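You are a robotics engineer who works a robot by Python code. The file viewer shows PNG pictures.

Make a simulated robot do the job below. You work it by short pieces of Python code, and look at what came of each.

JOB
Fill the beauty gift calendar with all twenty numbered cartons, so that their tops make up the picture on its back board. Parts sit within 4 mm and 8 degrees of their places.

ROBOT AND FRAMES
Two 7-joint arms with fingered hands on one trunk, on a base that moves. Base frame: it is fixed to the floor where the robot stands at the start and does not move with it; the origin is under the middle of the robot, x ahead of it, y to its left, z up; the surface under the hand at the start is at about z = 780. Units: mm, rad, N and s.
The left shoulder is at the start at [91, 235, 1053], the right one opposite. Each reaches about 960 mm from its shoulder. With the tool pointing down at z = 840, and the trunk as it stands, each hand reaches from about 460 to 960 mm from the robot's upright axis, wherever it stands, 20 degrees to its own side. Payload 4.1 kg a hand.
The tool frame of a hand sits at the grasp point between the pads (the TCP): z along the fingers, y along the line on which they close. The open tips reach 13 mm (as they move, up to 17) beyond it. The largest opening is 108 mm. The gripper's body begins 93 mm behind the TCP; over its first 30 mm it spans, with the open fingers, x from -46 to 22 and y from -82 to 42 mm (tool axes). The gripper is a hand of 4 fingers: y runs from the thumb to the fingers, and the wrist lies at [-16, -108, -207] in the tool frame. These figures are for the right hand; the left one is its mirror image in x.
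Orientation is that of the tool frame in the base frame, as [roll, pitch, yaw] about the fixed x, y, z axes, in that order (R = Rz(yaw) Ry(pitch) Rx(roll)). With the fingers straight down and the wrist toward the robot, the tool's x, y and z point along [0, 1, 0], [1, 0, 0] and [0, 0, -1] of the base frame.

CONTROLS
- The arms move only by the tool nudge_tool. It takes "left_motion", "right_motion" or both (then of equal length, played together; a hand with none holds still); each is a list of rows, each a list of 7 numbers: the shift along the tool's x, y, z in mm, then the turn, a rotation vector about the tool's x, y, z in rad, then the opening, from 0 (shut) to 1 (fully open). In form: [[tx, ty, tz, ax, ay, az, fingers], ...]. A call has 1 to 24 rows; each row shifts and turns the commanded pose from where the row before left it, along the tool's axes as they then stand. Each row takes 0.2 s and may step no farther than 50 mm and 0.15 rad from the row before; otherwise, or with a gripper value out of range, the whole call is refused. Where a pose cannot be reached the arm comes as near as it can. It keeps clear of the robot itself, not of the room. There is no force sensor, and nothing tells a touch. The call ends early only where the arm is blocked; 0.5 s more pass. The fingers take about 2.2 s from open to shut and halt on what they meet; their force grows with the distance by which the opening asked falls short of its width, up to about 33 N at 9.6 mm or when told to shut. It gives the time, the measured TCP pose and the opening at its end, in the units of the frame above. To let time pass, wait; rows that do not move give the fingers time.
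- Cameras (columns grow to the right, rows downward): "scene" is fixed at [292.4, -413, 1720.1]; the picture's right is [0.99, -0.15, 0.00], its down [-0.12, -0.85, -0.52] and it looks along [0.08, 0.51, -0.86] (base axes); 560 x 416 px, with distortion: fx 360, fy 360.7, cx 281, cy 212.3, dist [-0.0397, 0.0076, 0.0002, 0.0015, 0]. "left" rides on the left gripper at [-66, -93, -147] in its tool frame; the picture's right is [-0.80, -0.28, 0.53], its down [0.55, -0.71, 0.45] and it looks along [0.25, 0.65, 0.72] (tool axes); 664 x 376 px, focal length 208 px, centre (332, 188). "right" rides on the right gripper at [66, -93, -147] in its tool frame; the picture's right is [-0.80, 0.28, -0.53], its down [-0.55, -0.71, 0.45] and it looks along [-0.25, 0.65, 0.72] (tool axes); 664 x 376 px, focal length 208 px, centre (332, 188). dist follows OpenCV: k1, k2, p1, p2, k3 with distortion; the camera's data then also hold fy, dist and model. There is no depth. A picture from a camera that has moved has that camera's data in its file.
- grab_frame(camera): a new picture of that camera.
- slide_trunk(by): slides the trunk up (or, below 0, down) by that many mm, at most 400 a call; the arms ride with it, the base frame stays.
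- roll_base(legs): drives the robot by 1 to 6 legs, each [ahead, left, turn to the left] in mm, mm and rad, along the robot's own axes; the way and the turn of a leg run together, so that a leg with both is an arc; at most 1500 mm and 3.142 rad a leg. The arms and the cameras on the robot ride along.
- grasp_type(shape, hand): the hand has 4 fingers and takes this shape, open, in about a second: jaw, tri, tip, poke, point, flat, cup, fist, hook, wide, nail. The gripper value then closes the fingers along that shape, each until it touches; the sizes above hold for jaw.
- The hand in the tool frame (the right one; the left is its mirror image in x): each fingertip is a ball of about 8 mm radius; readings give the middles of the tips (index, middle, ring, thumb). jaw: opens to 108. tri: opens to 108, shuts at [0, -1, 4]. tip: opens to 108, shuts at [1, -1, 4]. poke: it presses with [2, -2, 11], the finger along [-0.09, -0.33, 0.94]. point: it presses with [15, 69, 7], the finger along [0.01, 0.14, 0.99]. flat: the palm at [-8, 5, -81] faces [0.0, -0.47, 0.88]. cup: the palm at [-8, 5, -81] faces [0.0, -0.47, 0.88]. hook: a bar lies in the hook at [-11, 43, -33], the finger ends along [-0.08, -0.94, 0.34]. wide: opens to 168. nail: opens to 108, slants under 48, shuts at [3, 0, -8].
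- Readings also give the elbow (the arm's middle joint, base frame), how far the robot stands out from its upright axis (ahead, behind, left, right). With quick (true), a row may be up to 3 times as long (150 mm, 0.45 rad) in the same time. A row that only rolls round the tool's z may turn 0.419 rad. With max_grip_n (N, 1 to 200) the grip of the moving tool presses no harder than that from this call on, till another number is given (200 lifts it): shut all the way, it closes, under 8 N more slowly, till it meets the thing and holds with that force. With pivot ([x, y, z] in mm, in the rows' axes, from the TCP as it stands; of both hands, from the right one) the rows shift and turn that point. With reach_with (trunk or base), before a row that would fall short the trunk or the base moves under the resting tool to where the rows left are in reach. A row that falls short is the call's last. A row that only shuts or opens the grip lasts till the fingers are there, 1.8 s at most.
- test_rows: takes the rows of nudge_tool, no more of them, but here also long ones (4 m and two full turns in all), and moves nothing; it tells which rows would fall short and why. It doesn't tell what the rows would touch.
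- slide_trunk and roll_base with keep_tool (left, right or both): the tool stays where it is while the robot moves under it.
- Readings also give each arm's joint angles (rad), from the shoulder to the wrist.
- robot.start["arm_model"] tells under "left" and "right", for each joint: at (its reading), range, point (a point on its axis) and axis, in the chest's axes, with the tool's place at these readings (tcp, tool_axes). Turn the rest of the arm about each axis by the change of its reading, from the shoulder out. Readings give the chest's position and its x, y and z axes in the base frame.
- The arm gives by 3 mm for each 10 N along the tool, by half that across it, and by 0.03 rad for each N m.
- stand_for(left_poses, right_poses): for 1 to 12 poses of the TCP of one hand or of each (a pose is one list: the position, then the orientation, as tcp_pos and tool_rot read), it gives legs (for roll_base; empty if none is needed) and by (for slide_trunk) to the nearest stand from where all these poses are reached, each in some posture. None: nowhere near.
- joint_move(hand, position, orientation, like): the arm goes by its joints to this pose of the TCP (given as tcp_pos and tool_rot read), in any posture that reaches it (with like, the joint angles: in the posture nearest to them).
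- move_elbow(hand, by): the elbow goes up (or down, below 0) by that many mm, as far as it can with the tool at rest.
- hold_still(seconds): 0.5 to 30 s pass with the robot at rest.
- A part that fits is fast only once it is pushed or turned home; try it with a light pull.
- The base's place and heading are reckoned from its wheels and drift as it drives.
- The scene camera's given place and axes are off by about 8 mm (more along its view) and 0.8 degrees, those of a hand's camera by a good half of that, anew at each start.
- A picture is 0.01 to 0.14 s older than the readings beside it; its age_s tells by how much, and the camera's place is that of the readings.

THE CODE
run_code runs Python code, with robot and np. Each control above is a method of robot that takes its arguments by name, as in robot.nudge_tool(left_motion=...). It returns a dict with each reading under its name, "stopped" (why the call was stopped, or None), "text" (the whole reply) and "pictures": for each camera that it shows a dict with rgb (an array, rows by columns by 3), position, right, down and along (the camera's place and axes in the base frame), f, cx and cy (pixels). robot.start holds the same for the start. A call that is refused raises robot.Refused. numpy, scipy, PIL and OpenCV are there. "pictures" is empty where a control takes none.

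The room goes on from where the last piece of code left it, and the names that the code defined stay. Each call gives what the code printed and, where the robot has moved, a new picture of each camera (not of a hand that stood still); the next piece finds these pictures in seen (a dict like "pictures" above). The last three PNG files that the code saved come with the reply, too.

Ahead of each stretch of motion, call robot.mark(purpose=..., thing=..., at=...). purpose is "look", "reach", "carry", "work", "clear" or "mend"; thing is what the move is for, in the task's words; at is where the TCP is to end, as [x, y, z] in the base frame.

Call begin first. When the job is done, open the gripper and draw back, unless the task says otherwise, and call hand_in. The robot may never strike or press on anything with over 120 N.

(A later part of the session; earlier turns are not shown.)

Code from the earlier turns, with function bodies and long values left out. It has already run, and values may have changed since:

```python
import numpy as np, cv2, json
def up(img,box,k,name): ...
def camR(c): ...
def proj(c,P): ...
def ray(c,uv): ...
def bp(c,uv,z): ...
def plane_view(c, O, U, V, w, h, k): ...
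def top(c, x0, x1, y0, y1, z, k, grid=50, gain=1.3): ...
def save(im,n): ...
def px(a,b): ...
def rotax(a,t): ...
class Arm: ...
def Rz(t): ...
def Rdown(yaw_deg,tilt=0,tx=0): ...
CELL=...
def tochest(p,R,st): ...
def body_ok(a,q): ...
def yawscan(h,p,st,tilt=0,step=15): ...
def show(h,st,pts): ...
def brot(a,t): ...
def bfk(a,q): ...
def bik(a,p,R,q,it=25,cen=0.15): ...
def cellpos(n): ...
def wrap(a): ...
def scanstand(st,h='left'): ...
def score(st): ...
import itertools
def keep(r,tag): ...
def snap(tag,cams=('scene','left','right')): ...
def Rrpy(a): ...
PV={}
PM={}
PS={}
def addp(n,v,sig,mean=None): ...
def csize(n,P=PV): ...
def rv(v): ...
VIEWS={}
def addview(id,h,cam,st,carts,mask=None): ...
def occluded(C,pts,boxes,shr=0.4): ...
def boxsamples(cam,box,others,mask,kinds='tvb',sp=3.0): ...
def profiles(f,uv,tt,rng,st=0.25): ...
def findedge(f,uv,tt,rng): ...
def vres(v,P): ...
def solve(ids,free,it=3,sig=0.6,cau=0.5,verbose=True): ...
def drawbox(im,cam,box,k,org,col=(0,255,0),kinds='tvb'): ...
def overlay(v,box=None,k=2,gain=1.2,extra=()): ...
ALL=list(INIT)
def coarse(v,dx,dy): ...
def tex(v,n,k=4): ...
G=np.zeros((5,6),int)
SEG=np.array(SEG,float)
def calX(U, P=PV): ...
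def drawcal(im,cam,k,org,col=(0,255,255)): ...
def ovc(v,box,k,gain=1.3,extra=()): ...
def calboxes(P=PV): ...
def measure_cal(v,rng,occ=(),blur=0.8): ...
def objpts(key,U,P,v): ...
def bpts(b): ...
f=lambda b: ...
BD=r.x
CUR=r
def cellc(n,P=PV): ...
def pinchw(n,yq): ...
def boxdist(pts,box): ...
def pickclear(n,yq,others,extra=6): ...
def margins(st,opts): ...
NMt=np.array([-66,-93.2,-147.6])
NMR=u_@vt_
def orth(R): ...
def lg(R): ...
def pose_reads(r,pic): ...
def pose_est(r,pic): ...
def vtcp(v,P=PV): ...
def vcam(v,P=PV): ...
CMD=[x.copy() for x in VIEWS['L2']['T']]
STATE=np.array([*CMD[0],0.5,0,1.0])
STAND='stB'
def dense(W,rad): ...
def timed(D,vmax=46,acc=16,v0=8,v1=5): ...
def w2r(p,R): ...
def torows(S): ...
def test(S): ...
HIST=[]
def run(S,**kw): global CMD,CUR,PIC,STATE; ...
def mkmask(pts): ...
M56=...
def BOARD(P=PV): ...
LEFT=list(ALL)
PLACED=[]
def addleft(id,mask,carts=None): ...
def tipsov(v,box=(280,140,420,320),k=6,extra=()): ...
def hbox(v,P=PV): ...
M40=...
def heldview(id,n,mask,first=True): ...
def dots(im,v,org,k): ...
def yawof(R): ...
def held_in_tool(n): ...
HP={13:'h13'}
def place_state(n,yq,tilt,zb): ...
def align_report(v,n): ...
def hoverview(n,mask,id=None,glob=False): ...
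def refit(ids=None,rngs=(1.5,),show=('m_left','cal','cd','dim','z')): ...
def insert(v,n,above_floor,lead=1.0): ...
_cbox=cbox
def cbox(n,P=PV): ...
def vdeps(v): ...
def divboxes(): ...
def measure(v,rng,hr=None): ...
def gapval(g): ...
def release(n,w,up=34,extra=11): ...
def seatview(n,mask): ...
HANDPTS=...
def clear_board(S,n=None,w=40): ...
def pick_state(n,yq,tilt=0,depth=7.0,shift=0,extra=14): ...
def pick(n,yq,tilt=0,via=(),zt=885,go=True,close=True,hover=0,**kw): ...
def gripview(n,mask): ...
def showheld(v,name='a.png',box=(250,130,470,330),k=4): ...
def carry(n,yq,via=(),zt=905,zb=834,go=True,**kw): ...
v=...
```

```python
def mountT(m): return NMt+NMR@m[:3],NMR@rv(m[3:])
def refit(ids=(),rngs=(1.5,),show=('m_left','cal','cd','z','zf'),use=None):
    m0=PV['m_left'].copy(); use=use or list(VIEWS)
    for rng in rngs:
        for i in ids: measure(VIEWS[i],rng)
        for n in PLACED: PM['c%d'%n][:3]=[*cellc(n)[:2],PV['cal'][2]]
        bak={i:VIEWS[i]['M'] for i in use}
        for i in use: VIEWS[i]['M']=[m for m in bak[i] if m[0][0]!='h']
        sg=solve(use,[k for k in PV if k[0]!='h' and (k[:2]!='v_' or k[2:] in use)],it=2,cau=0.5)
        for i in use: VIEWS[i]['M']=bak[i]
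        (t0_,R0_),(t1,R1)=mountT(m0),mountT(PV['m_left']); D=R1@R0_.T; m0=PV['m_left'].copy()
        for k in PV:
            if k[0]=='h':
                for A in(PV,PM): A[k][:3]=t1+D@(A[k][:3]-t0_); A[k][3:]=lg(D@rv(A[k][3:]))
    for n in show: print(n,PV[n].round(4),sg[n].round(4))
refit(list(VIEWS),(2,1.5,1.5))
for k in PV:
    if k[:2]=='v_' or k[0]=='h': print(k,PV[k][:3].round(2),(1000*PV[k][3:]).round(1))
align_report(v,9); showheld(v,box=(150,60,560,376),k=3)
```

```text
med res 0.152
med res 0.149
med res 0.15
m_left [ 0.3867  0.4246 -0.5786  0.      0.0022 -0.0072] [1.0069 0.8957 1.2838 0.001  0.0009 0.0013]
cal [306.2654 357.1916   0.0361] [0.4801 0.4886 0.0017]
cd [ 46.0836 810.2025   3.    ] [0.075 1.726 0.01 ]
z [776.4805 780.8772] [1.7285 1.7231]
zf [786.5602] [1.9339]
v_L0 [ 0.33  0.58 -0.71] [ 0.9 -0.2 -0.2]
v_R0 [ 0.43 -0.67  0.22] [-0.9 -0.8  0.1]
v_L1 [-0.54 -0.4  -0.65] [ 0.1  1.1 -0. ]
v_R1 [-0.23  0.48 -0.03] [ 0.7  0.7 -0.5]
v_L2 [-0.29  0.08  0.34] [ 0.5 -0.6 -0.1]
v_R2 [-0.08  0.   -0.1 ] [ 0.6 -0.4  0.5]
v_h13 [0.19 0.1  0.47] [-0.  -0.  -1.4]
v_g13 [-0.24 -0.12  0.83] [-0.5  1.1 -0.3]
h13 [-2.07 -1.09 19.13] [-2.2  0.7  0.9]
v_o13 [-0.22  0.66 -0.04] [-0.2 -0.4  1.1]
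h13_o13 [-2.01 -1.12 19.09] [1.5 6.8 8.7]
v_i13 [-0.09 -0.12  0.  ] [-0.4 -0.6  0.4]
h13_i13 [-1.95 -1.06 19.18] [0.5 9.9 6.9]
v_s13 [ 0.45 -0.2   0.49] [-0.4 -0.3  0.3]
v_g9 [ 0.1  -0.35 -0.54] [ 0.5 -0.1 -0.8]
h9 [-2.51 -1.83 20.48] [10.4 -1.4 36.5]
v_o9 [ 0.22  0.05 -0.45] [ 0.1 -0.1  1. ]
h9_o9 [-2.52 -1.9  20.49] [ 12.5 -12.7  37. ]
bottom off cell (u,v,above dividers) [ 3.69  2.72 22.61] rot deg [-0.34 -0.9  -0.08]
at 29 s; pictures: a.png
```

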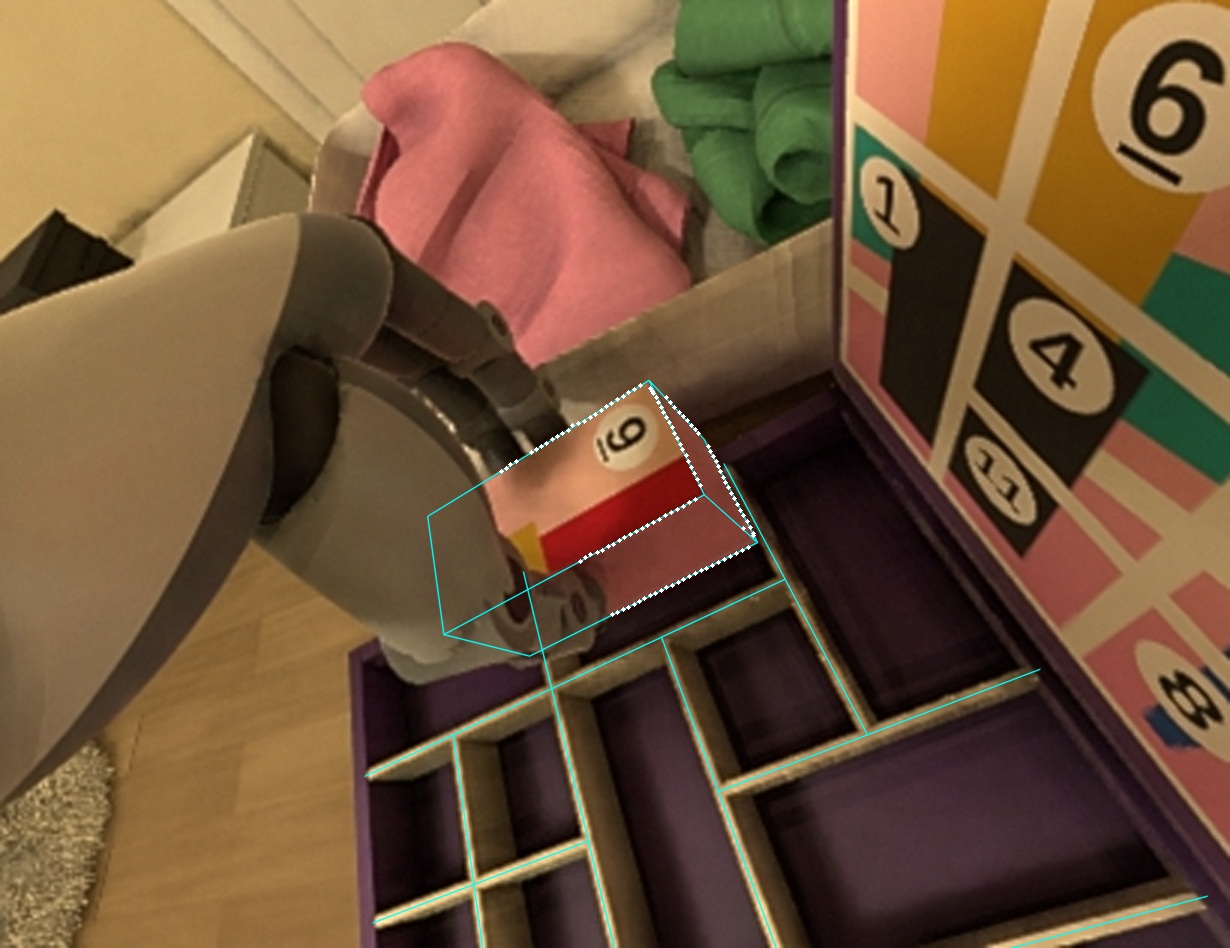

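```python
FLOOR=-24.5
def lower(v,n,h,lat_by=None):
    # h: height of the carton's bottom over the divider tops at the end
    d,rr=align_report(v,n); Q=Rz(PV['cal'][2]); e=STATE.copy()
    c,R,hs=hbox(v); p,_=vtcp(v); dy=-rr[2]; arm=(c-R[:,2]*hs[2])-p
    e[3]+=dy; e[:2]-=(Q@d)[:2]+(Rz(np.radians(dy))@arm-arm)[:2]
    e[:2]-=R[:2,2]/R[2,2]*5
    dz=d[2]-h; k=max(3,int(np.ceil(dz/7.0))); t=np.arange(1,k+1)/k; zz=dz*(0.6*t+0.4*np.sin(t*np.pi/2)); S=[]
    L=lat_by or max(min(d[2]-6,dz*0.7),1)
    for z in zz:
        x=STATE+(e-STATE)*min(1,z/L); x[2]=STATE[2]-z; S.append(x)
    t=test(S); assert t.startswith('every'),t; print('board',clear_board(S,n,pinchw(n,STATE[3]))); run(S)
lower(v,9,5)
v=hoverview(9,M40,'p9'); d,rr=align_report(v,9)
if np.abs(d[:2]).max()<1.3:
    lower(v,9,FLOOR+0.8); v=hoverview(9,M40,'i9'); align_report(v,9)
showheld(v)
```

```text
bottom off cell (u,v,above dividers) [ 3.69  2.72 22.61] rot deg [-0.34 -0.9  -0.08]
board (37, 11, [322.0, 474.0, 859.0, 94.0, 0.0])
rows 3 t 30.2 gap 33.5 q [0.798, 1.014, -0.789, 1.326, 0.667, -1.77, 1.965] chest z 1176.4 elbow [-31.4, 400.4, 1065.8]
  read-cmd [-3.   0.9  2.9  3.   0.  -2. ] [-3.1  1.8  1.2  2.  -1.  -4. ] [-5.6  0.4  4.6 -0.  -7.  -2. ]
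{"left joints allow a turn about the tool's z of": [2.793, -0.873]}
med res 0.084
slip [-0.159 -0.122 -0.054 -0.001 -0.006 -0.001] view [ 0.9668  0.2694 -1.0633  0.0003 -0.0002  0.001 ] pts [(('h', 9), 120), (('k', 0), 66)]
bottom off cell (u,v,above dividers) [-1.38  0.87  6.9 ] rot deg [-0.28 -1.22 -0.03]
at 30 s; pictures: scene, left, a.png
```

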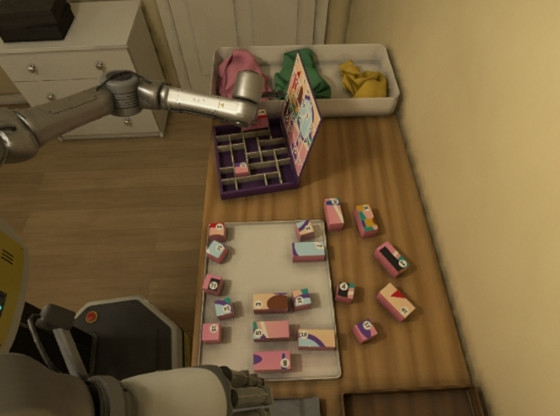

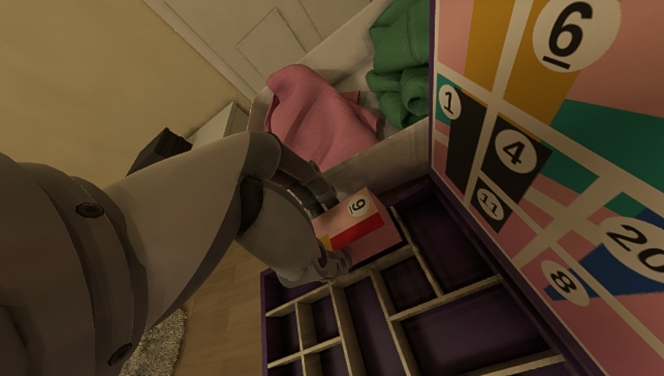

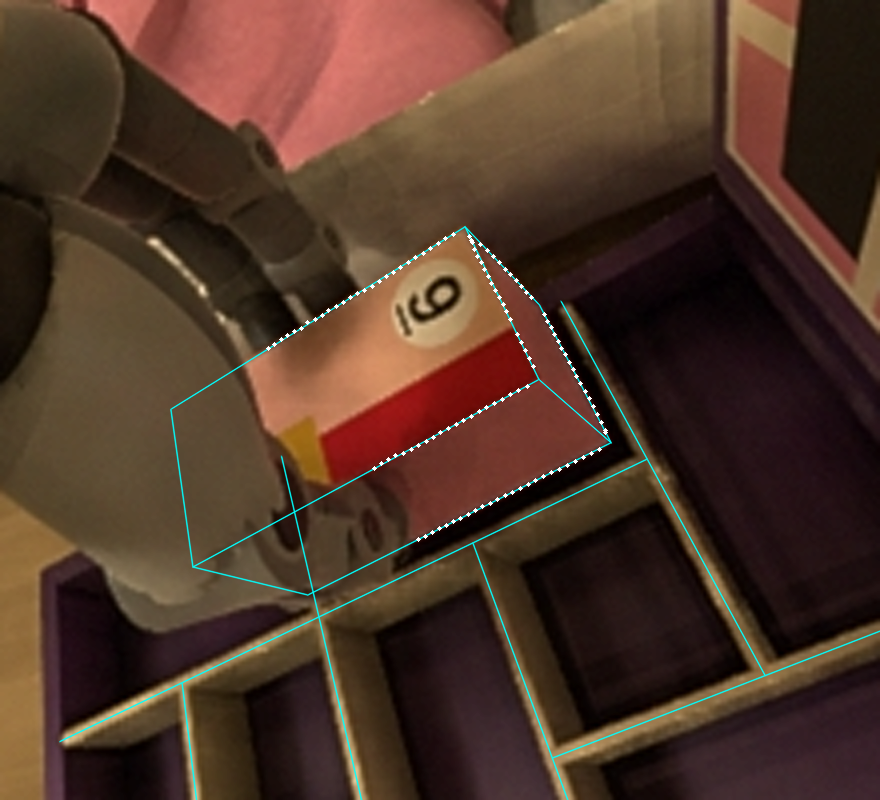

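```python
def fresh():
    global PIC
    old=PIC; PIC=robot.grab_frame(camera='left')['pictures']['left']; print('cam moved',(PIC['position']-old['position']).round(2),'ages',old['age_s'],PIC['age_s'])
fresh()
print(seen['left']['position'],PIC['position'],HIST[-1][3]['position'])
v=hoverview(9,M40,'q9'); d,rr=align_report(v,9)
for k in('o9','p9','q9'):
    print(k,vtcp(VIEWS[k])[0].round(2))
print([h[0][0].round(2) for h in HIST[-2:]])
```

```text
cam moved [0. 0. 0.] ages 0.045 0.045
[ 391.9  387.6 1007.3] [ 391.9  387.6 1007.3] [ 391.9  387.6 1007.3]
med res 0.079
slip [-0.028 -0.044 -0.051 -0.    -0.001 -0.   ] view [ 0.985   0.2635 -1.0435  0.0003 -0.0002  0.001 ] pts [(('h', 9), 120), (('k', 0), 67)]
bottom off cell (u,v,above dividers) [-1.31  0.82  6.97] rot deg [-0.27 -1.28 -0.02]
o9 [325.7  477.79 875.4 ]
p9 [320.42 475.83 859.64]
q9 [320.44 475.82 859.66]
[array([326.  , 477.11, 876.26]), array([322.49, 474.22, 858.65])]
at 30 s; pictures: none, as the robot has not moved
```

```python
def down(dz,dxy=(0,0),dyaw=0,L=4,step=6.0):
    k=max(3,int(np.ceil(dz/step))); t=np.arange(1,k+1)/k; zz=dz*(0.7*t+0.3*np.sin(t*np.pi/2)); S=[]; q=Rz(PV['cal'][2])@[*dxy,0]
    for z in zz:
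        x=STATE.copy(); f=min(1,z/L); x[:2]+=q[:2]*f; x[3]+=dyaw*f; x[2]-=z; S.append(x)
    t=test(S); assert t.startswith('every'),t; run(S)
def err(v): return vtcp(v)[0]-Rz(PV[STAND][2])@v['cmd']-[*PV[STAND][:2],0]
_al=addleft
def addleft(id,mask,carts=None):
    v=_al(id,mask,carts); v['cmd']=CMD[0].copy(); return v
del VIEWS['q9']
down(d[2]-FLOOR-0.8,(0.55,-0.4))
v=hoverview(9,M40,'i9'); align_report(v,9); print('err',err(v).round(2)); showheld(v)
```

```text
rows 6 t 31.9 gap 33.5 q [0.777, 0.977, -0.805, 1.278, 0.639, -1.721, 1.976] chest z 1176.4 elbow [-28.7, 393.5, 1049.2]
  read-cmd [ 0.  -0.7  0.7  3.   0.  -2. ] [-1.3  1.1  0.5  2.  -2.  -3. ] [-4.2 -0.5  4.8  2.  -7.  -2. ]
{"left joints allow a turn about the tool's z of": [2.618, -0.698]}
med res 0.098
slip [-0.006  0.055 -0.093 -0.002  0.003 -0.   ] view [-0.0885  0.2793  0.1579 -0.0001 -0.0001  0.0003] pts [(('h', 9), 70), (('k', 0), 49)]
bottom off cell (u,v,above dividers) [  0.48  -0.7  -23.84] rot deg [-0.18 -1.16 -0.01]
err [-0.73  0.44  0.77]
at 32 s; pictures: scene, left, a.png
```

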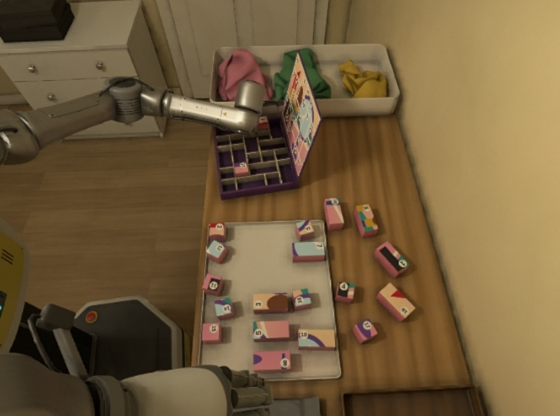

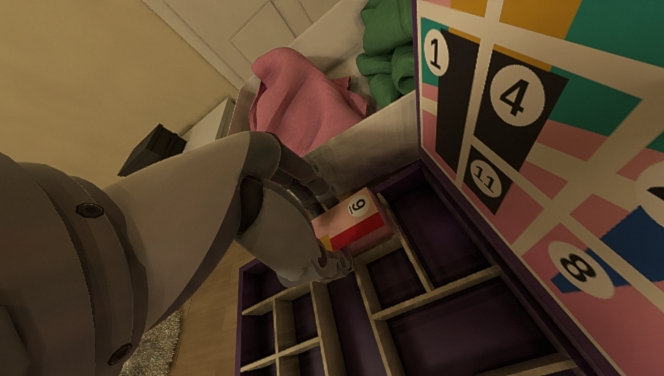

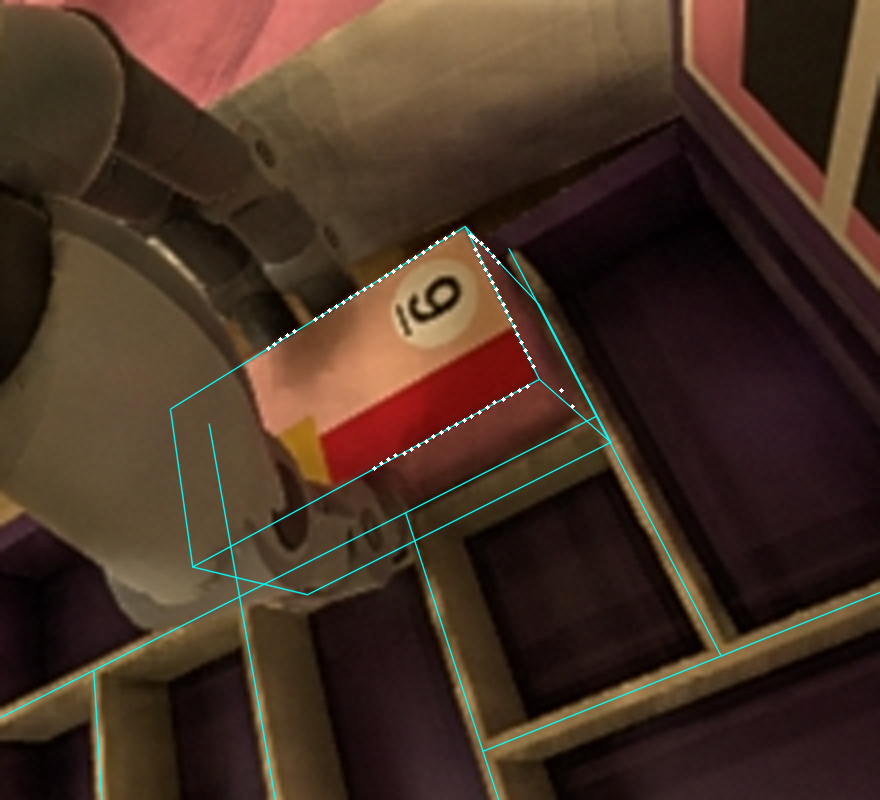

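```python
release(9,40); v=seatview(9,M56); print('err',err(v).round(2)); save(ovc(v,(230,130,480,340),3,1.5),'b.png')
BIAS=np.array([-0.9,0.8,0.7]); CMD[0]=CMD[0]+BIAS; STATE[:3]+=BIAS
refit(['i9','s9'])
if abs(PV['c109'][3])<2.5 and pick(15,2,depth=7.5) is True:
    v=gripview(15,M40); print('err',err(v).round(2)); showheld(v,k=3)
```

```text
rows 4 t 34.2 gap 49.4 q [0.799, 1.011, -0.791, 1.325, 0.665, -1.772, 1.965] chest z 1178.9 elbow [-30.1, 398.8, 1064.9]
  read-cmd [-1.5 -0.3  0.7  3.   0.  -2. ] [-2.   1.7  1.9  2.  -2.  -3. ] [-5.  -0.4  3.   2.  -4.  -3. ]
{"left joints allow a turn about the tool's z of": [2.793, -0.873]}
med res 0.077
seat 9 off [-0.6 -1.1] yaw -0.6 dz -1.1 +- 1.0
err [-1.24  0.27  0.44]
med res 0.147
m_left [ 0.5968  0.3517 -0.7623 -0.0001  0.0019 -0.0072] [0.9676 0.8496 1.2573 0.001  0.0009 0.0012]
cal [306.1044 357.0361   0.0358] [0.3187 0.3372 0.0016]
cd [ 46.1042 810.4487   3.    ] [0.0731 1.7167 0.01  ]
z [776.6173 781.0162] [1.7211 1.716 ]
zf [786.1301] [1.8275]
20 [ 146.3 -197.7  821.7   -5.9    0.     0.5] every row is in reach | board (44, 11, [320.0, 468.0, 875.0, 93.0, 0.0]) | near {}
rows 21 t 40.7 gap 35.1 q [1.192, 0.387, -1.606, 2.11, 0.473, -1.653, 1.911] chest z 1177.0 elbow [97.6, 162.7, 1053.4]
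  read-cmd [ 0.7  0.2 -2.1  3.   1.   2. ] [-1.2  0.3 -0.4  3.   1.   1. ] [-2.6  0.3  2.6  4.  -3.   1. ]
{"left joints allow a turn about the tool's z of": [3.84, -1.047]}
[[-8.8, 24.4, 4.4], [9.1, 24.7, 3.8], [26.6, -4.9, -72.0], [1.2, -25.3, 2.9]]
med res 0.155
in hand [ 0.9  -1.46 18.22] -> [ 1.655 -0.368 18.091  0.008 -0.013  0.003] view [ 0.6053 -1.201   0.9019 -0.0004 -0.0001 -0.0003]
err [ 0.38 -0.97 -0.38]
at 41 s; pictures: scene, left, b.png, a.png
```

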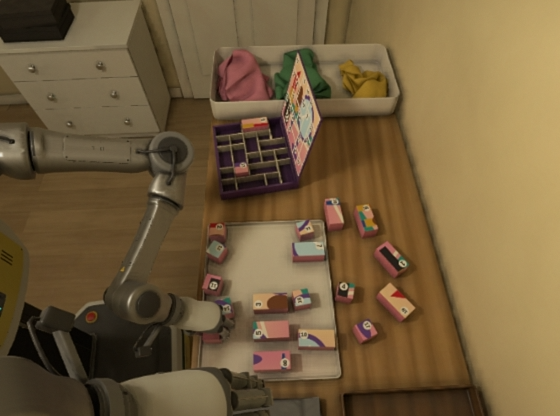

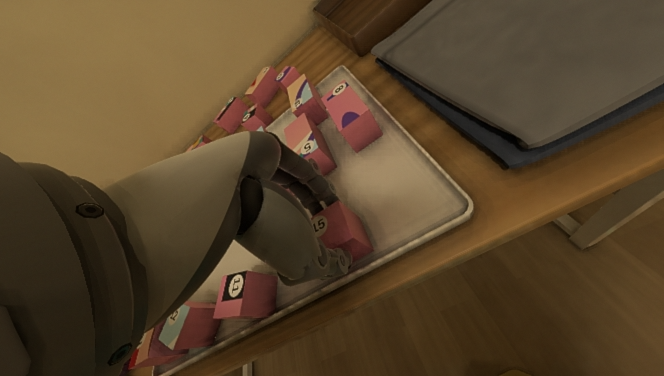

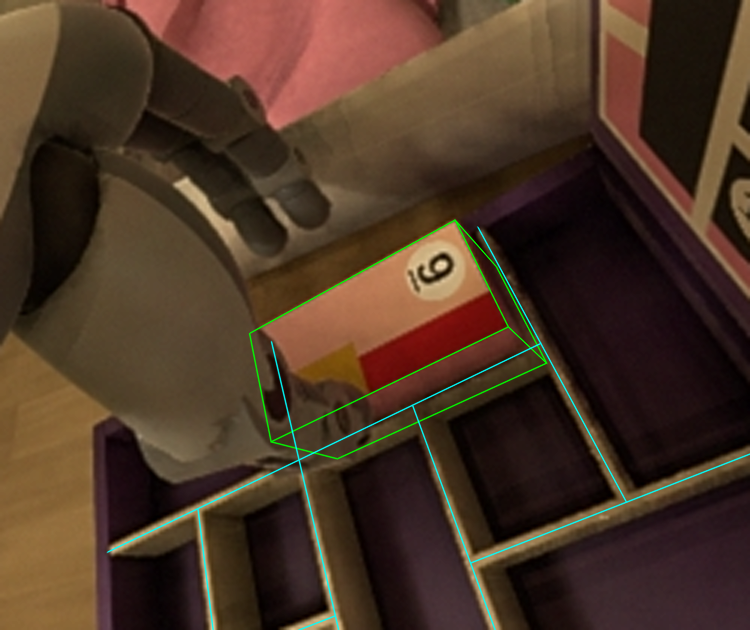

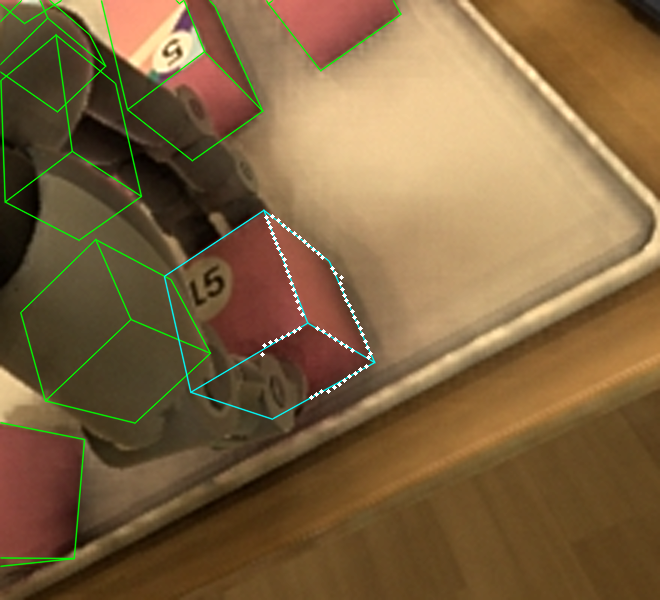

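```python
def quick_refit(ids): refit(ids,show=('cal',))
def putin(v,n,mask,h=None,k=0.5):
    d,rr=align_report(v,n); e=Rz(PV['cal'][2]).T@err(v); c,R,hs=hbox(v); lean=Rz(PV['cal'][2]).T@R[:,2]
    dxy=-(d[:2]-k*e[:2])-lean[:2]*4; h=FLOOR+0.8 if h is None else h
    p,_=vtcp(v); arm=(c-R[:,2]*hs[2])-p; dyaw=-rr[2]; dxy=dxy-(Rz(PV['cal'][2]).T@(Rz(np.radians(dyaw))@arm-arm))[:2]
    print('err',e.round(2),'corr',dxy.round(2),round(dyaw,2))
    if np.abs(dxy).max()>2.5 or np.abs(rr[:2]).max()>3 or abs(dyaw)>3: print('CHECK'); return None
    down(d[2]-k*e[2]-h,dxy,dyaw,L=10,step=7.0)
    v=hoverview(n,mask,'i%d'%n); d,rr=align_report(v,n); v['ok']=abs(d[2]-h)<2.0 and np.abs(d[:2]).max()<2.0 and np.abs(rr).max()<3; print('err',err(v).round(2),'ok',v['ok'])
    return v
def finish(v,n,w,mask,**kw):
    showheld(v,'b.png',k=3)
    if not v['ok']: return False
    release(n,w,**kw); v=seatview(n,mask); save(ovc(v,(200,100,520,376),2.5,1.5),'c.png')
    return abs(PV['c%d'%(n+100)][3])<2.6
if carry(15,2) is True:
    v=hoverview(15,M40); v2=putin(v,15,M40)
    if v2: print(finish(v2,15,40,M56))
print(bp(vcam(VIEWS['g15']),[[580,248],[560,222],[664,195]],0).round())
```

```text
14 every row is in reach | board (167, 3, [219.0, 237.0, 880.0, 2.0, 0.0])
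rows 14 t 44.7 gap 34.6 q [0.955, 1.496, -1.419, 2.258, 0.55, -0.923, 1.463] chest z 1171.3 elbow [-123.5, 479.4, 1195.5]
  read-cmd [ 1.5  0.1 -0.8  1.  -2.   1. ] [ 1.7  1.2 -0.9  3.  -1.  -2. ] [-1.7  1.   1.   2.  -5.   1. ]
{"left joints allow a turn about the tool's z of": [0.698, -1.745]}
med res 0.205
slip [-0.396  0.169  0.113 -0.006  0.008  0.   ] view [-1.5017  0.5061  0.1628  0.0004  0.0014 -0.0005] pts [(('c', 109), 6), (('h', 15), 69), (('k', 0), 36)]
bottom off cell (u,v,above dividers) [ 0.41  1.05 22.76] rot deg [-0.32  0.05 -0.07]
err [ 0.12  1.17 -0.68] corr [-0.36 -0.49] 0.07
rows 7 t 46.6 gap 33.9 q [0.862, 1.431, -1.424, 2.194, 0.433, -0.897, 1.506] chest z 1171.3 elbow [-114.0, 475.8, 1163.3]
  read-cmd [-0.6 -0.9  1.   1.  -2.  -0. ] [-0.3  0.9  1.1  4.   0.  -2. ] [-2.7  0.3  1.7  2.  -3.  -2. ]
{"left joints allow a turn about the tool's z of": [0.698, -1.745]}
med res 0.261
slip [-0.313 -0.019  0.133  0.001  0.005  0.002] view [-0.4421  0.4213 -0.1985  0.001   0.001   0.0001] pts [(('h', 15), 37), (('k', 0), 32)]
bottom off cell (u,v,above dividers) [ -0.96  -0.31 -22.62] rot deg [-0.02  0.09 -0.1 ]
err [-0.88  0.45  0.88] ok True
rows 4 t 48.8 gap 48.8 q [0.915, 1.475, -1.401, 2.248, 0.518, -0.927, 1.471] chest z 1171.3 elbow [-121.6, 476.3, 1182.3]
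  read-cmd [ 0.1 -1.4  1.4  1.  -2.  -0. ] [-0.4 -0.3  0.3  1.  -1.  -1. ] [-2.5 -1.4  2.2  2.  -5.  -2. ]
{"left joints allow a turn about the tool's z of": [0.698, -1.745]}
med res 0.21
seat 15 off [-1.6  0.4] yaw 0.3 dz 0.7 +- 1.0
True
[[  80. -621.   -0.]
 [ 164. -651.    0.]
 [  90. -884.    0.]]
at 49 s; pictures: scene, left, b.png, c.png
```

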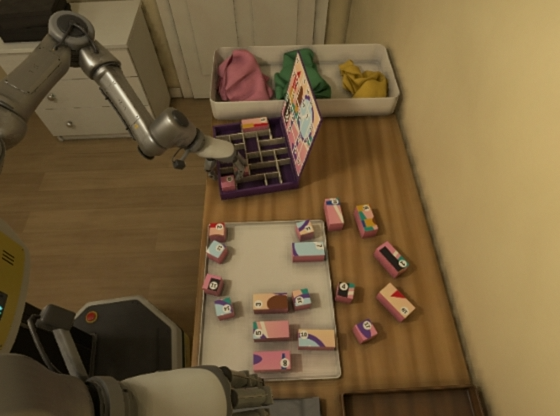

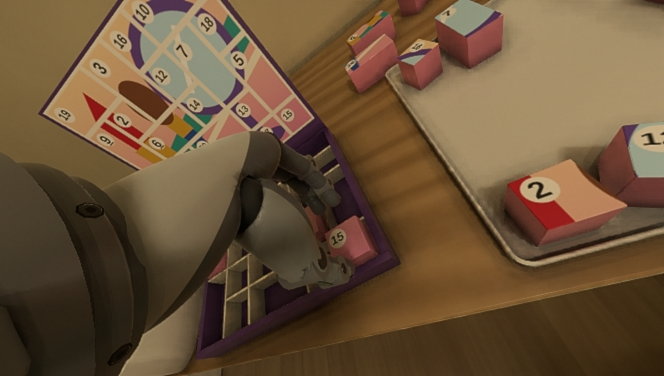

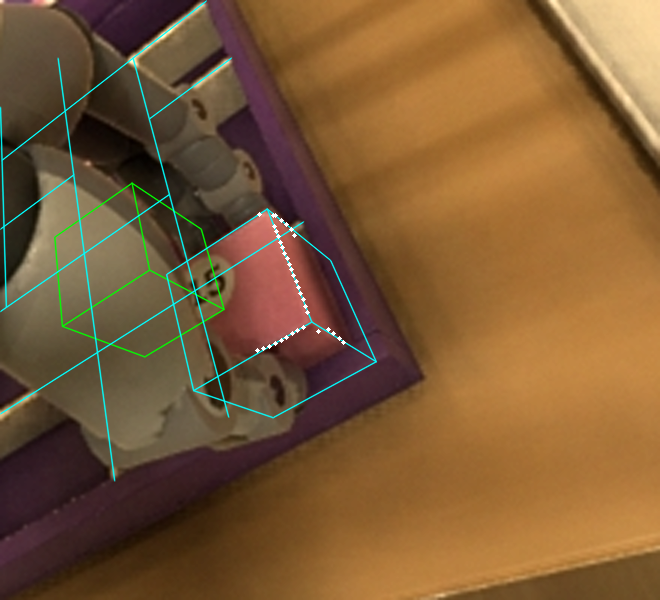

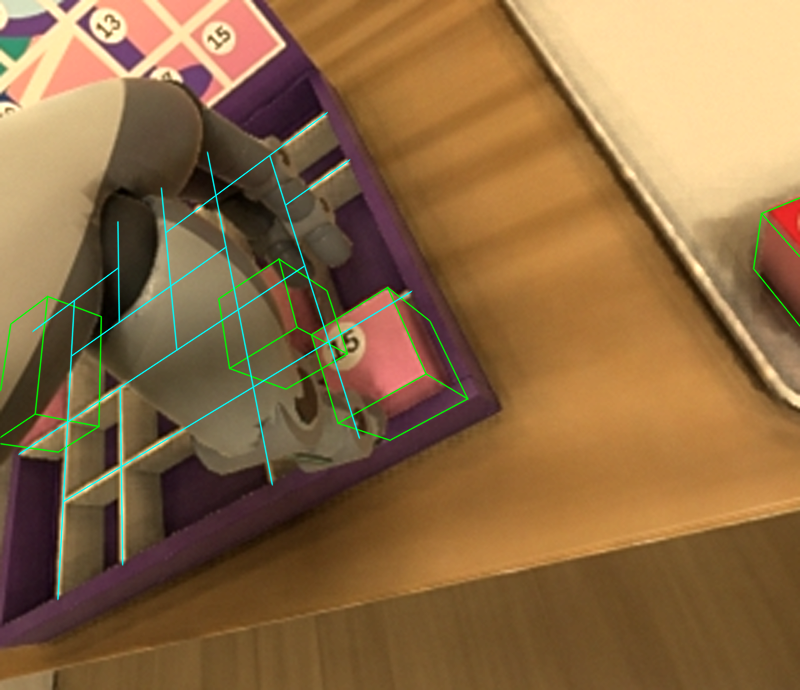

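```python
addp('bd',[BD[0]+np.sin(BD[2])*115,0,BD[1]+np.cos(BD[2])*115,BD[2],1.0,1.0,3.0],[5,3,5,.05,.02,.02,1])  # centre u,v,z, lean, scales, half line width
addp('rim',[122.5,144.5,0.0],[3,3,3])
def bdX(U,P=PV):
    # U: a (cells up), b (cells left), na, nb (multiples of the half line width)
    b=P['bd']; c=P['cal']; a=U[:,0]*46*b[4]+U[:,2]*b[6]; l=U[:,1]*46*b[5]+U[:,3]*b[6]
    return np.c_[b[0]+a*np.sin(b[3]),b[1]+l,b[2]+a*np.cos(b[3])]@Rz(c[2]).T+[c[0],c[1],0]
def rimbox(P=PV):
    r=P['rim'];c=P['cal'];z0=P['z'][0];z1=P['cd'][1]+r[2]; return np.array([c[0],c[1],(z0+z1)/2]),Rz(c[2]),np.array([r[0],r[1],(z1-z0)/2])
BU=[];BT=[]
for r in range(5):
    for c in range(6):
        for dr,dc in((-1,0),(1,0),(0,-1),(0,1)):
            rr,cc=r+dr,c+dc; edge=not(0<=rr<5 and 0<=cc<6)
            if not edge and G[rr,cc]==G[r,c]: continue
            for t in(-.3,-.1,.1,.3):
                BU.append([2-r-dr*.5+t*abs(dc),2.5-c-dc*.5+t*abs(dr),dr,dc]);BT.append([abs(dc),abs(dr),0,0])
BU=np.array(BU,float);BT=np.array(BT,float)*0.01
_op=objpts
def objpts(key,U,P,v):
    if key[0]=='b': return bdX(U,P)
    if key[0]=='r':
        c,R,hs=rimbox(P); return c+(U*hs)@R.T
    return _op(key,U,P,v)
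_m2=measure
def measure(v,rng,hr=None):
    _m2(v,rng,hr)
    if not v.get('usecal',True): return
    cam=vcam(v); occ=[cbox(n) for n in v['carts']]+([hbox(v)] if v.get('held') else [])
    X=bdX(BU); uv=proj(cam,X); H,W=cam['rgb'].shape[:2]; tt=proj(cam,bdX(BU+BT))-uv; tt/=np.linalg.norm(tt,axis=1)[:,None]+1e-12
    U2=BU.copy();U2[:,2:]*=-1; dv=proj(cam,bdX(U2))-uv; wd=np.abs(dv[:,0]*tt[:,1]-dv[:,1]*tt[:,0])
    b=PV['bd']; nrm=Rz(PV['cal'][2])@[-np.cos(b[3]),0,np.sin(b[3])]
    ok=(uv[:,0]>5)&(uv[:,0]<W-6)&(uv[:,1]>5)&(uv[:,1]<H-6)&(wd>2.5)&((cam['position']-X)@nrm>5)&~occluded(cam['position'],X,occ,-2)
    if v['mask'] is not None:
        i=np.clip(uv.round().astype(int),0,[W-1,H-1]); ok&=~v['mask'][i[:,1],i[:,0]]
    if ok.sum()>3:
        q,nn,w=findedge(v['f'],uv[ok],tt[ok],rng); v['M'].append((('b',0,('cal','bd')),BU[ok],q,nn,w*0.6))
    r=boxsamples(cam,rimbox(),occ+[BOARD()],v['mask'],kinds='tb',sp=6)
    if r is not None and len(r[0]):
        U,uv,tt,K=r; k=U[:,0]<0.9
        if k.sum()>3:
            q,nn,w=findedge(v['f'],uv[k],tt[k],rng); v['M'].append((('r',0,('cal','cd','rim')),U[k],q,nn,w*np.where(K[k]=='t',.7,.3)))
CV=[i for i in VIEWS if VIEWS[i].get('usecal',True)]
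for rng in(3,2):
    for i in CV: measure(VIEWS[i],rng)
    solve([i for i in CV if i[0] in'oisSLRh' and not i.endswith('9')],['bd','rim'],it=2,cau=1)
refit(CV,(2,1.5),show=('m_left','cal','cd','z','zf','dim','bd','rim'))
for i in CV:
    w=VIEWS[i]; r=vres(w,PV); k=0; out={}
    for m in w['M']:
        key=m[0][0]+('p' if m[0][0]=='c' and m[0][1]>100 else ''); out.setdefault(key,[]).extend(r[k:k+len(m[1])][m[4]>.25]); k+=len(m[1])
    print(i,{a:(len(b),round(float(np.median(np.abs(b))),2)) for a,b in out.items() if len(b)},PV.get('v_'+i,np.zeros(6))[:3].round(1))
```

```text
med res 0.183
med res 0.17
med res 0.164
med res 0.155
m_left [ 1.0067  0.5661 -1.1533  0.0006  0.0023 -0.0055] [0.8999 0.7827 1.1766 0.0007 0.0006 0.0009]
cal [306.2569 356.6003   0.0343] [0.2853 0.2962 0.0011]
cd [ 46.153  810.3525   3.    ] [0.0557 1.6107 0.01  ]
z [776.8092 781.2013] [1.6132 1.6107]
zf [786.1481] [1.6685]
dim [39.6411 85.7971 44.1597] [0.0422 0.0928 0.0705]
bd [145.2758  -0.0194 952.7835   0.2138   0.9809   1.0021   3.0851] [0.1994 0.0866 1.598  0.0009 0.0015 0.0012 0.0272]
rim [121.624  144.8928  -0.0619] [0.1674 0.1837 0.1427]
S {'c': (526, 0.21), 'k': (195, 0.1), 'r': (30, 0.17)} [0. 0. 0.]
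L2 {'c': (761, 0.15), 'k': (89, 0.1), 'r': (37, 0.26)} [-0.2 -0.1  0.1]
R2 {'c': (689, 0.16), 'k': (5, 0.08), 'b': (27, 0.27), 'r': (8, 0.18)} [-0.1 -0.1 -0.2]
h13 {'c': (877, 0.13), 'k': (83, 0.1), 'b': (7, 0.03), 'r': (19, 0.14)} [0.2 0.1 0.4]
g13 {'c': (791, 0.16), 'h': (77, 0.1), 'k': (42, 0.09), 'b': (8, 0.18), 'r': (25, 0.14)} [-0.2 -0.1  0.8]
o13 {'c': (365, 0.19), 'h': (74, 0.09), 'k': (88, 0.09), 'b': (195, 0.14), 'r': (54, 0.18)} [0.1 0.5 0.2]
i13 {'c': (188, 0.3), 'h': (42, 0.06), 'k': (80, 0.09), 'b': (171, 0.11), 'r': (63, 0.19)} [ 0.2 -0.2  0.3]
s13 {'c': (311, 0.22), 'cp': (33, 0.13), 'k': (80, 0.1), 'b': (187, 0.13), 'r': (55, 0.17)} [ 0.8 -0.3  0.7]
g9 {'c': (882, 0.13), 'h': (121, 0.12)} [ 0.1 -0.3 -0.5]
o9 {'h': (119, 0.11), 'k': (69, 0.08), 'b': (67, 0.19)} [-0.1 -0.  -0.2]
p9 {'h': (120, 0.11), 'k': (66, 0.1), 'b': (59, 0.21), 'r': (1, 0.11)} [ 0.8  0.2 -0.7]
i9 {'h': (72, 0.1), 'k': (49, 0.1), 'b': (50, 0.26), 'r': (8, 0.21)} [-0.4  0.2  0.4]
s9 {'cp': (45, 0.04), 'k': (57, 0.09), 'b': (59, 0.17)} [ 0.2 -0.5 -0.5]
g15 {'c': (385, 0.17), 'h': (67, 0.16)} [ 0.4 -0.6  0.8]
o15 {'c': (419, 0.2), 'cp': (6, 0.63), 'h': (71, 0.1), 'k': (36, 0.08), 'b': (211, 0.13), 'r': (17, 0.43)} [-1.3  0.5  0.2]
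i15 {'c': (340, 0.22), 'h': (37, 0.14), 'k': (32, 0.11), 'b': (209, 0.1), 'r': (12, 0.19)} [-0.1  0.6 -0.2]
s15 {'c': (390, 0.2), 'cp': (32, 0.16), 'k': (38, 0.09), 'b': (208, 0.12), 'r': (14, 0.26)} [-0.2  0.4 -0.4]
at 49 s; pictures: none, as the robot has not moved
```

```python
def dopick(n,yq,mask,**kw):
    kw.setdefault('depth',7.5)
    if pick(n,yq,**kw) is not True: return None
    v=gripview(n,mask); showheld(v,k=3); h=PV[HP[n]]-PM[HP[n]]; w=pinchw(n,yq)
    v['ok']=w-9<CUR['left_finger_gap']<w+2 and np.abs(h[:3]).max()<4.5 and np.abs(h[3:5]).max()<0.05 and abs(h[5])<0.1
    print('err',err(v).round(2),'grip ok',v['ok']); return v
def doplace(n,yq,mask,mask2,h=None,rel={},**kw):
    if carry(n,yq,**kw) is not True: return False
    v=hoverview(n,mask); v2=putin(v,n,mask,h)
    if not v2: showheld(v,'b.png'); return False
    ok=finish(v2,n,pinchw(n,yq),mask2,**rel); print('placed',n,ok); return ok
v=dopick(8,2,M40)
if v and v['ok']: doplace(8,2,M40,M56)
```

```text
16 [ 281.5 -283.7  821.9  -96.1    0.     0.5] every row is in reach | board (157, 4, [223.0, 201.0, 884.0, -4.0, 0.0]) | near {}
rows 17 t 54.2 gap 35.2 q [1.415, 0.29, -1.456, 1.302, 1.805, -0.771, -0.571] chest z 1173.1 elbow [122.4, 101.3, 1128.3]
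  read-cmd [-1.9  0.4 -2.3  1.  -2.  -2. ] [-3.2  0.7 -1.2  1.  -1.  -3. ] [-4.7  1.2  2.   1.  -6.  -1. ]
{"left joints allow a turn about the tool's z of": [0.698, -0.175]}
[[-9.6, 25.1, 4.0], [9.3, 25.6, 4.4], [27.7, -7.3, -69.5], [1.8, -25.8, 3.2]]
med res 0.142
in hand [ 1.39 -1.3  16.86] -> [ 0.548  0.223 16.415  0.008 -0.013 -0.006] view [ 1.1147 -0.7561  0.0453  0.0002  0.0008  0.0015]
err [-1.44 -0.18 -1.67] grip ok True
19 every row is in reach | board (162, 4, [229.0, 208.0, 905.0, -21.0, 0.0])
rows 19 t 59.3 gap 34.2 q [0.946, 1.681, -1.504, 2.112, 0.634, -0.59, 1.285] chest z 1173.4 elbow [-178.7, 490.6, 1233.8]
  read-cmd [-1.6 -1.8  1.3  3.  -2.  -4. ] [-0.5 -1.2  0.5  1.  -3.  -6. ] [-4.8 -0.5  2.9  1.  -4.  -2. ]
{"left joints allow a turn about the tool's z of": [0.349, -2.094]}
med res 0.154
slip [ 0.152 -0.455 -0.     0.003  0.014  0.004] view [-0.5597  0.0576  0.4053  0.0003  0.0008  0.0014] pts [(('c', 113), 33), (('c', 115), 53), (('h', 8), 102), (('k', 0), 63), (('b', 0), 187), (('r', 0), 41)]
bottom off cell (u,v,above dividers) [-2.13 -0.85 24.97] rot deg [ 0.15  0.46 -0.46]
err [-1.66 -1.4   1.32] corr [1.28 0.16] 0.46
rows 7 t 61.2 gap 35.0 q [0.88, 1.602, -1.534, 2.026, 0.48, -0.548, 1.398] chest z 1174.4 elbow [-161.7, 490.1, 1210.3]
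  read-cmd [ 0.2 -0.2  1.9  2.   2.  -5. ] [ 0.8 -0.2  1.8  2.  -2.  -4. ] [-2.2  0.2  5.   2.  -4.  -5. ]
{"left joints allow a turn about the tool's z of": [0.349, -2.094]}
med res 0.121
slip [ 0.003 -0.079  0.028 -0.002  0.005  0.005] view [-0.6493 -0.5749  0.6808  0.0007  0.0019  0.0018] pts [(('c', 113), 40), (('c', 115), 65), (('h', 8), 58), (('k', 0), 59), (('b', 0), 160), (('r', 0), 36)]
bottom off cell (u,v,above dividers) [  0.46   0.06 -21.85] rot deg [ 0.48  0.52 -0.23]
err [-0.16 -0.79  2.54] ok True
rows 4 t 63.3 gap 51.4 q [0.941, 1.651, -1.532, 2.079, 0.581, -0.574, 1.33] chest z 1174.9 elbow [-168.0, 489.9, 1230.3]
  read-cmd [ 0.3 -2.1 -1.4 -0.   0.  -4. ] [ 1.3 -1.9 -0.2  2.  -1.  -4. ] [-1.7 -0.7  2.9  0.  -5.  -5. ]
{"left joints allow a turn about the tool's z of": [0.349, -2.094]}
med res 0.138
seat 8 off [-1.3 -0.3] yaw -0.3 dz 1.3 +- 0.9
placed 8 True
at 63 s; pictures: scene, left, a.png, b.png, c.png
```

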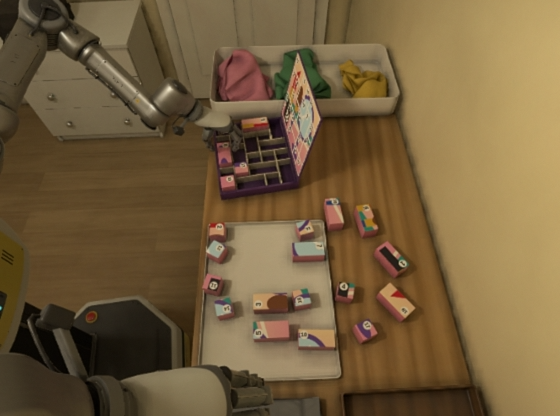

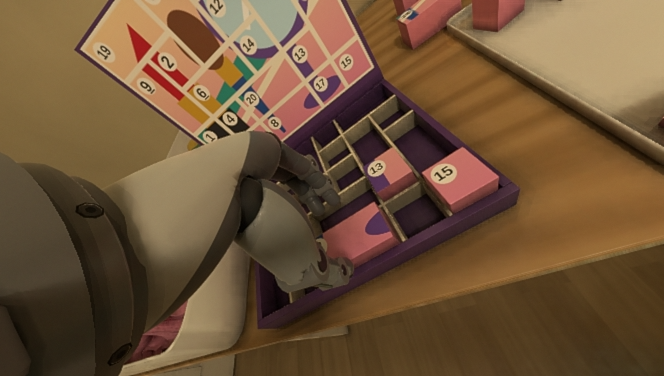

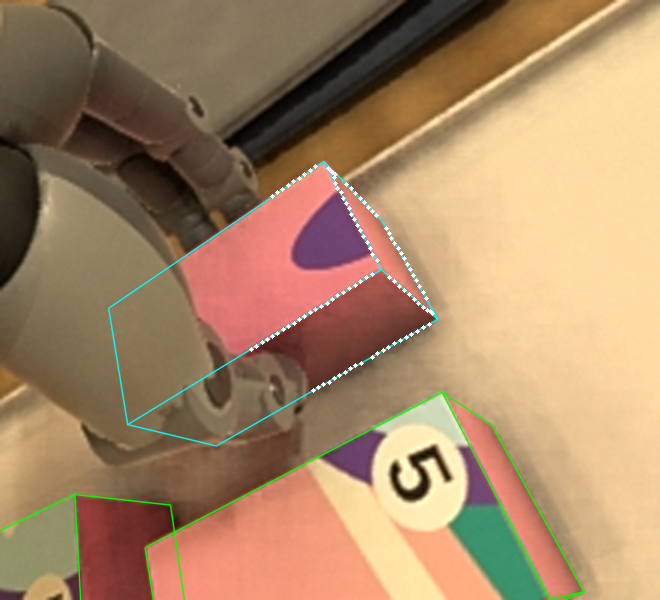

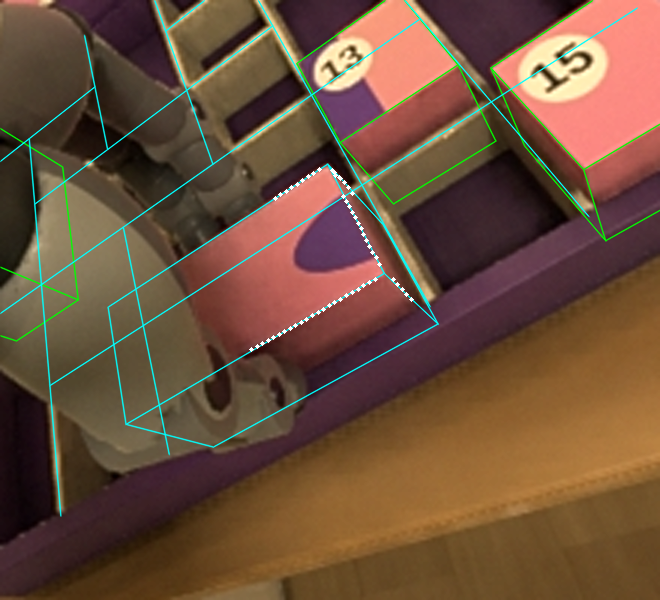

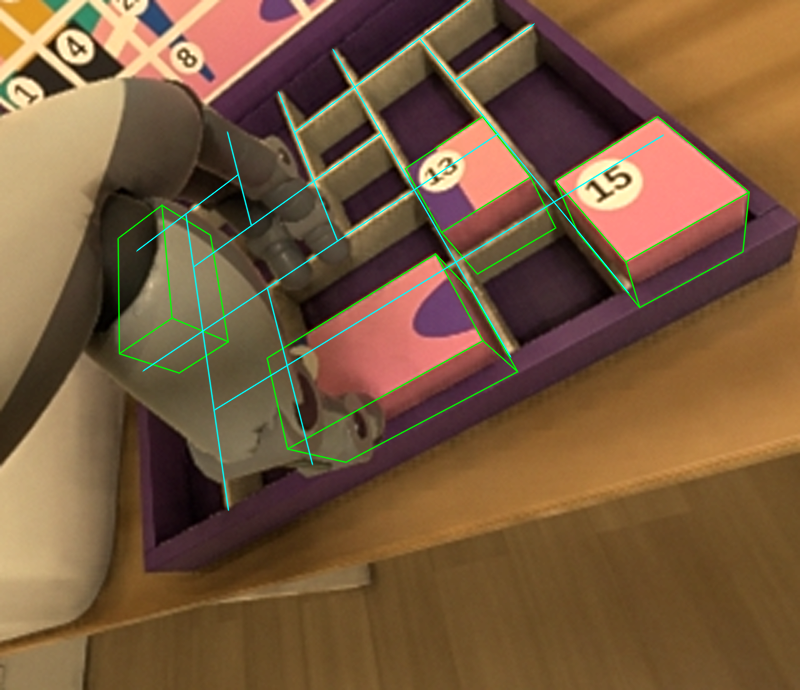

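```python
FLOOR=-23.2
refit(['g8','o8','i8','s8'],show=('cal','zf'))
v=dopick(11,2,M40,depth=7)
if v and v['ok']: doplace(11,2,M40,M56)
```

```text
med res 0.152
cal [306.0191 356.5003   0.0342] [0.2404 0.2372 0.0008]
zf [786.1477] [1.6169]
18 [ 153.   -73.6  822.5 -111.6    0.     0.5] every row is in reach | board (158, 4, [215.0, 349.0, 873.0, 1.0, 0.0]) | near {}
rows 19 t 69.6 gap 34.4 q [1.408, 0.848, -1.641, 2.002, 1.895, -0.665, -0.801] chest z 1172.1 elbow [77.9, 298.7, 1188.9]
  read-cmd [ 0.1 -1.8 -1.  -0.   3.   0. ] [ 0.2 -2.2 -0.5 -1.   0.  -1. ] [-3.  -0.9  0.6  1.  -1.   1. ]
{"left joints allow a turn about the tool's z of": [2.967, -0.175]}
[[-8.8, 23.7, 4.4], [10.6, 22.5, 4.3], [27.4, -5.0, -71.2], [2.2, -27.4, 3.4]]
med res 0.14
in hand [-1.15 -3.02 17.79] -> [-0.422 -2.176 17.894  0.     0.017  0.006] view [ 0.2093 -0.3379 -0.4276  0.001   0.0005  0.0012]
err [ 0.36 -2.31 -1.21] grip ok True
19 every row is in reach | board (165, 3, [214.0, 422.0, 878.0, 2.0, 0.0])
rows 19 t 74.6 gap 34.2 q [1.147, 1.733, -1.759, 1.974, 0.768, -0.407, 1.145] chest z 1171.5 elbow [-188.3, 487.3, 1254.5]
  read-cmd [ 2.3 -0.   0.7 -2.  -1.  -5. ] [ 0.7  0.4  1.5 -0.  -1.  -4. ] [-1.4 -0.5  3.4 -2.  -5.  -3. ]
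{"left joints allow a turn about the tool's z of": [0.175, -2.269]}
med res 0.141
slip [-0.657 -0.285  0.06   0.004 -0.028  0.005] view [-0.0793  0.1045 -0.1734  0.0008  0.0019  0.0008] pts [(('c', 113), 43), (('c', 115), 69), (('c', 108), 82), (('h', 11), 76), (('k', 0), 101), (('b', 0), 169), (('r', 0), 38)]
bottom off cell (u,v,above dividers) [ 0.99 -1.01 24.23] rot deg [-0.49  0.33 -0.51]
err [1.4  0.26 0.91] corr [-0.32  1.14] 0.51
rows 7 t 76.5 gap 34.2 q [0.993, 1.667, -1.702, 1.901, 0.562, -0.356, 1.321] chest z 1171.5 elbow [-176.9, 489.9, 1229.0]
  read-cmd [ 0.8  1.1  1.2 -2.   1.  -5. ] [-0.2  0.5  1.8 -2.  -1.  -6. ] [-1.9 -1.2  3.5 -3.  -4.  -5. ]
{"left joints allow a turn about the tool's z of": [6.109, -2.443]}
med res 0.132
slip [ 0.102  0.051 -0.092 -0.    -0.005  0.005] view [ 0.0134 -0.1257 -0.1213  0.0007  0.0025  0.0018] pts [(('c', 113), 51), (('c', 115), 89), (('c', 108), 95), (('h', 11), 39), (('k', 0), 98), (('b', 0), 106), (('r', 0), 29)]
bottom off cell (u,v,above dividers) [ -0.39   0.44 -21.41] rot deg [-0.81  0.44 -0.27]
err [0.35 0.65 1.34] ok True
rows 4 t 78.8 gap 50.5 q [1.089, 1.717, -1.728, 1.958, 0.712, -0.396, 1.196] chest z 1171.5 elbow [-187.3, 490.0, 1250.7]
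  read-cmd [ 2.  -0.8  1.4 -2.   1.  -5. ] [ 2.   1.1  1.9 -1.  -2.  -4. ] [-2.  -1.3  2.7 -4.  -4.  -5. ]
{"left joints allow a turn about the tool's z of": [0.175, -2.269]}
med res 0.144
seat 11 off [-1.3  0.3] yaw -0.9 dz 0.6 +- 1.3
placed 11 True
at 79 s; pictures: scene, left, a.png, b.png, c.png
```

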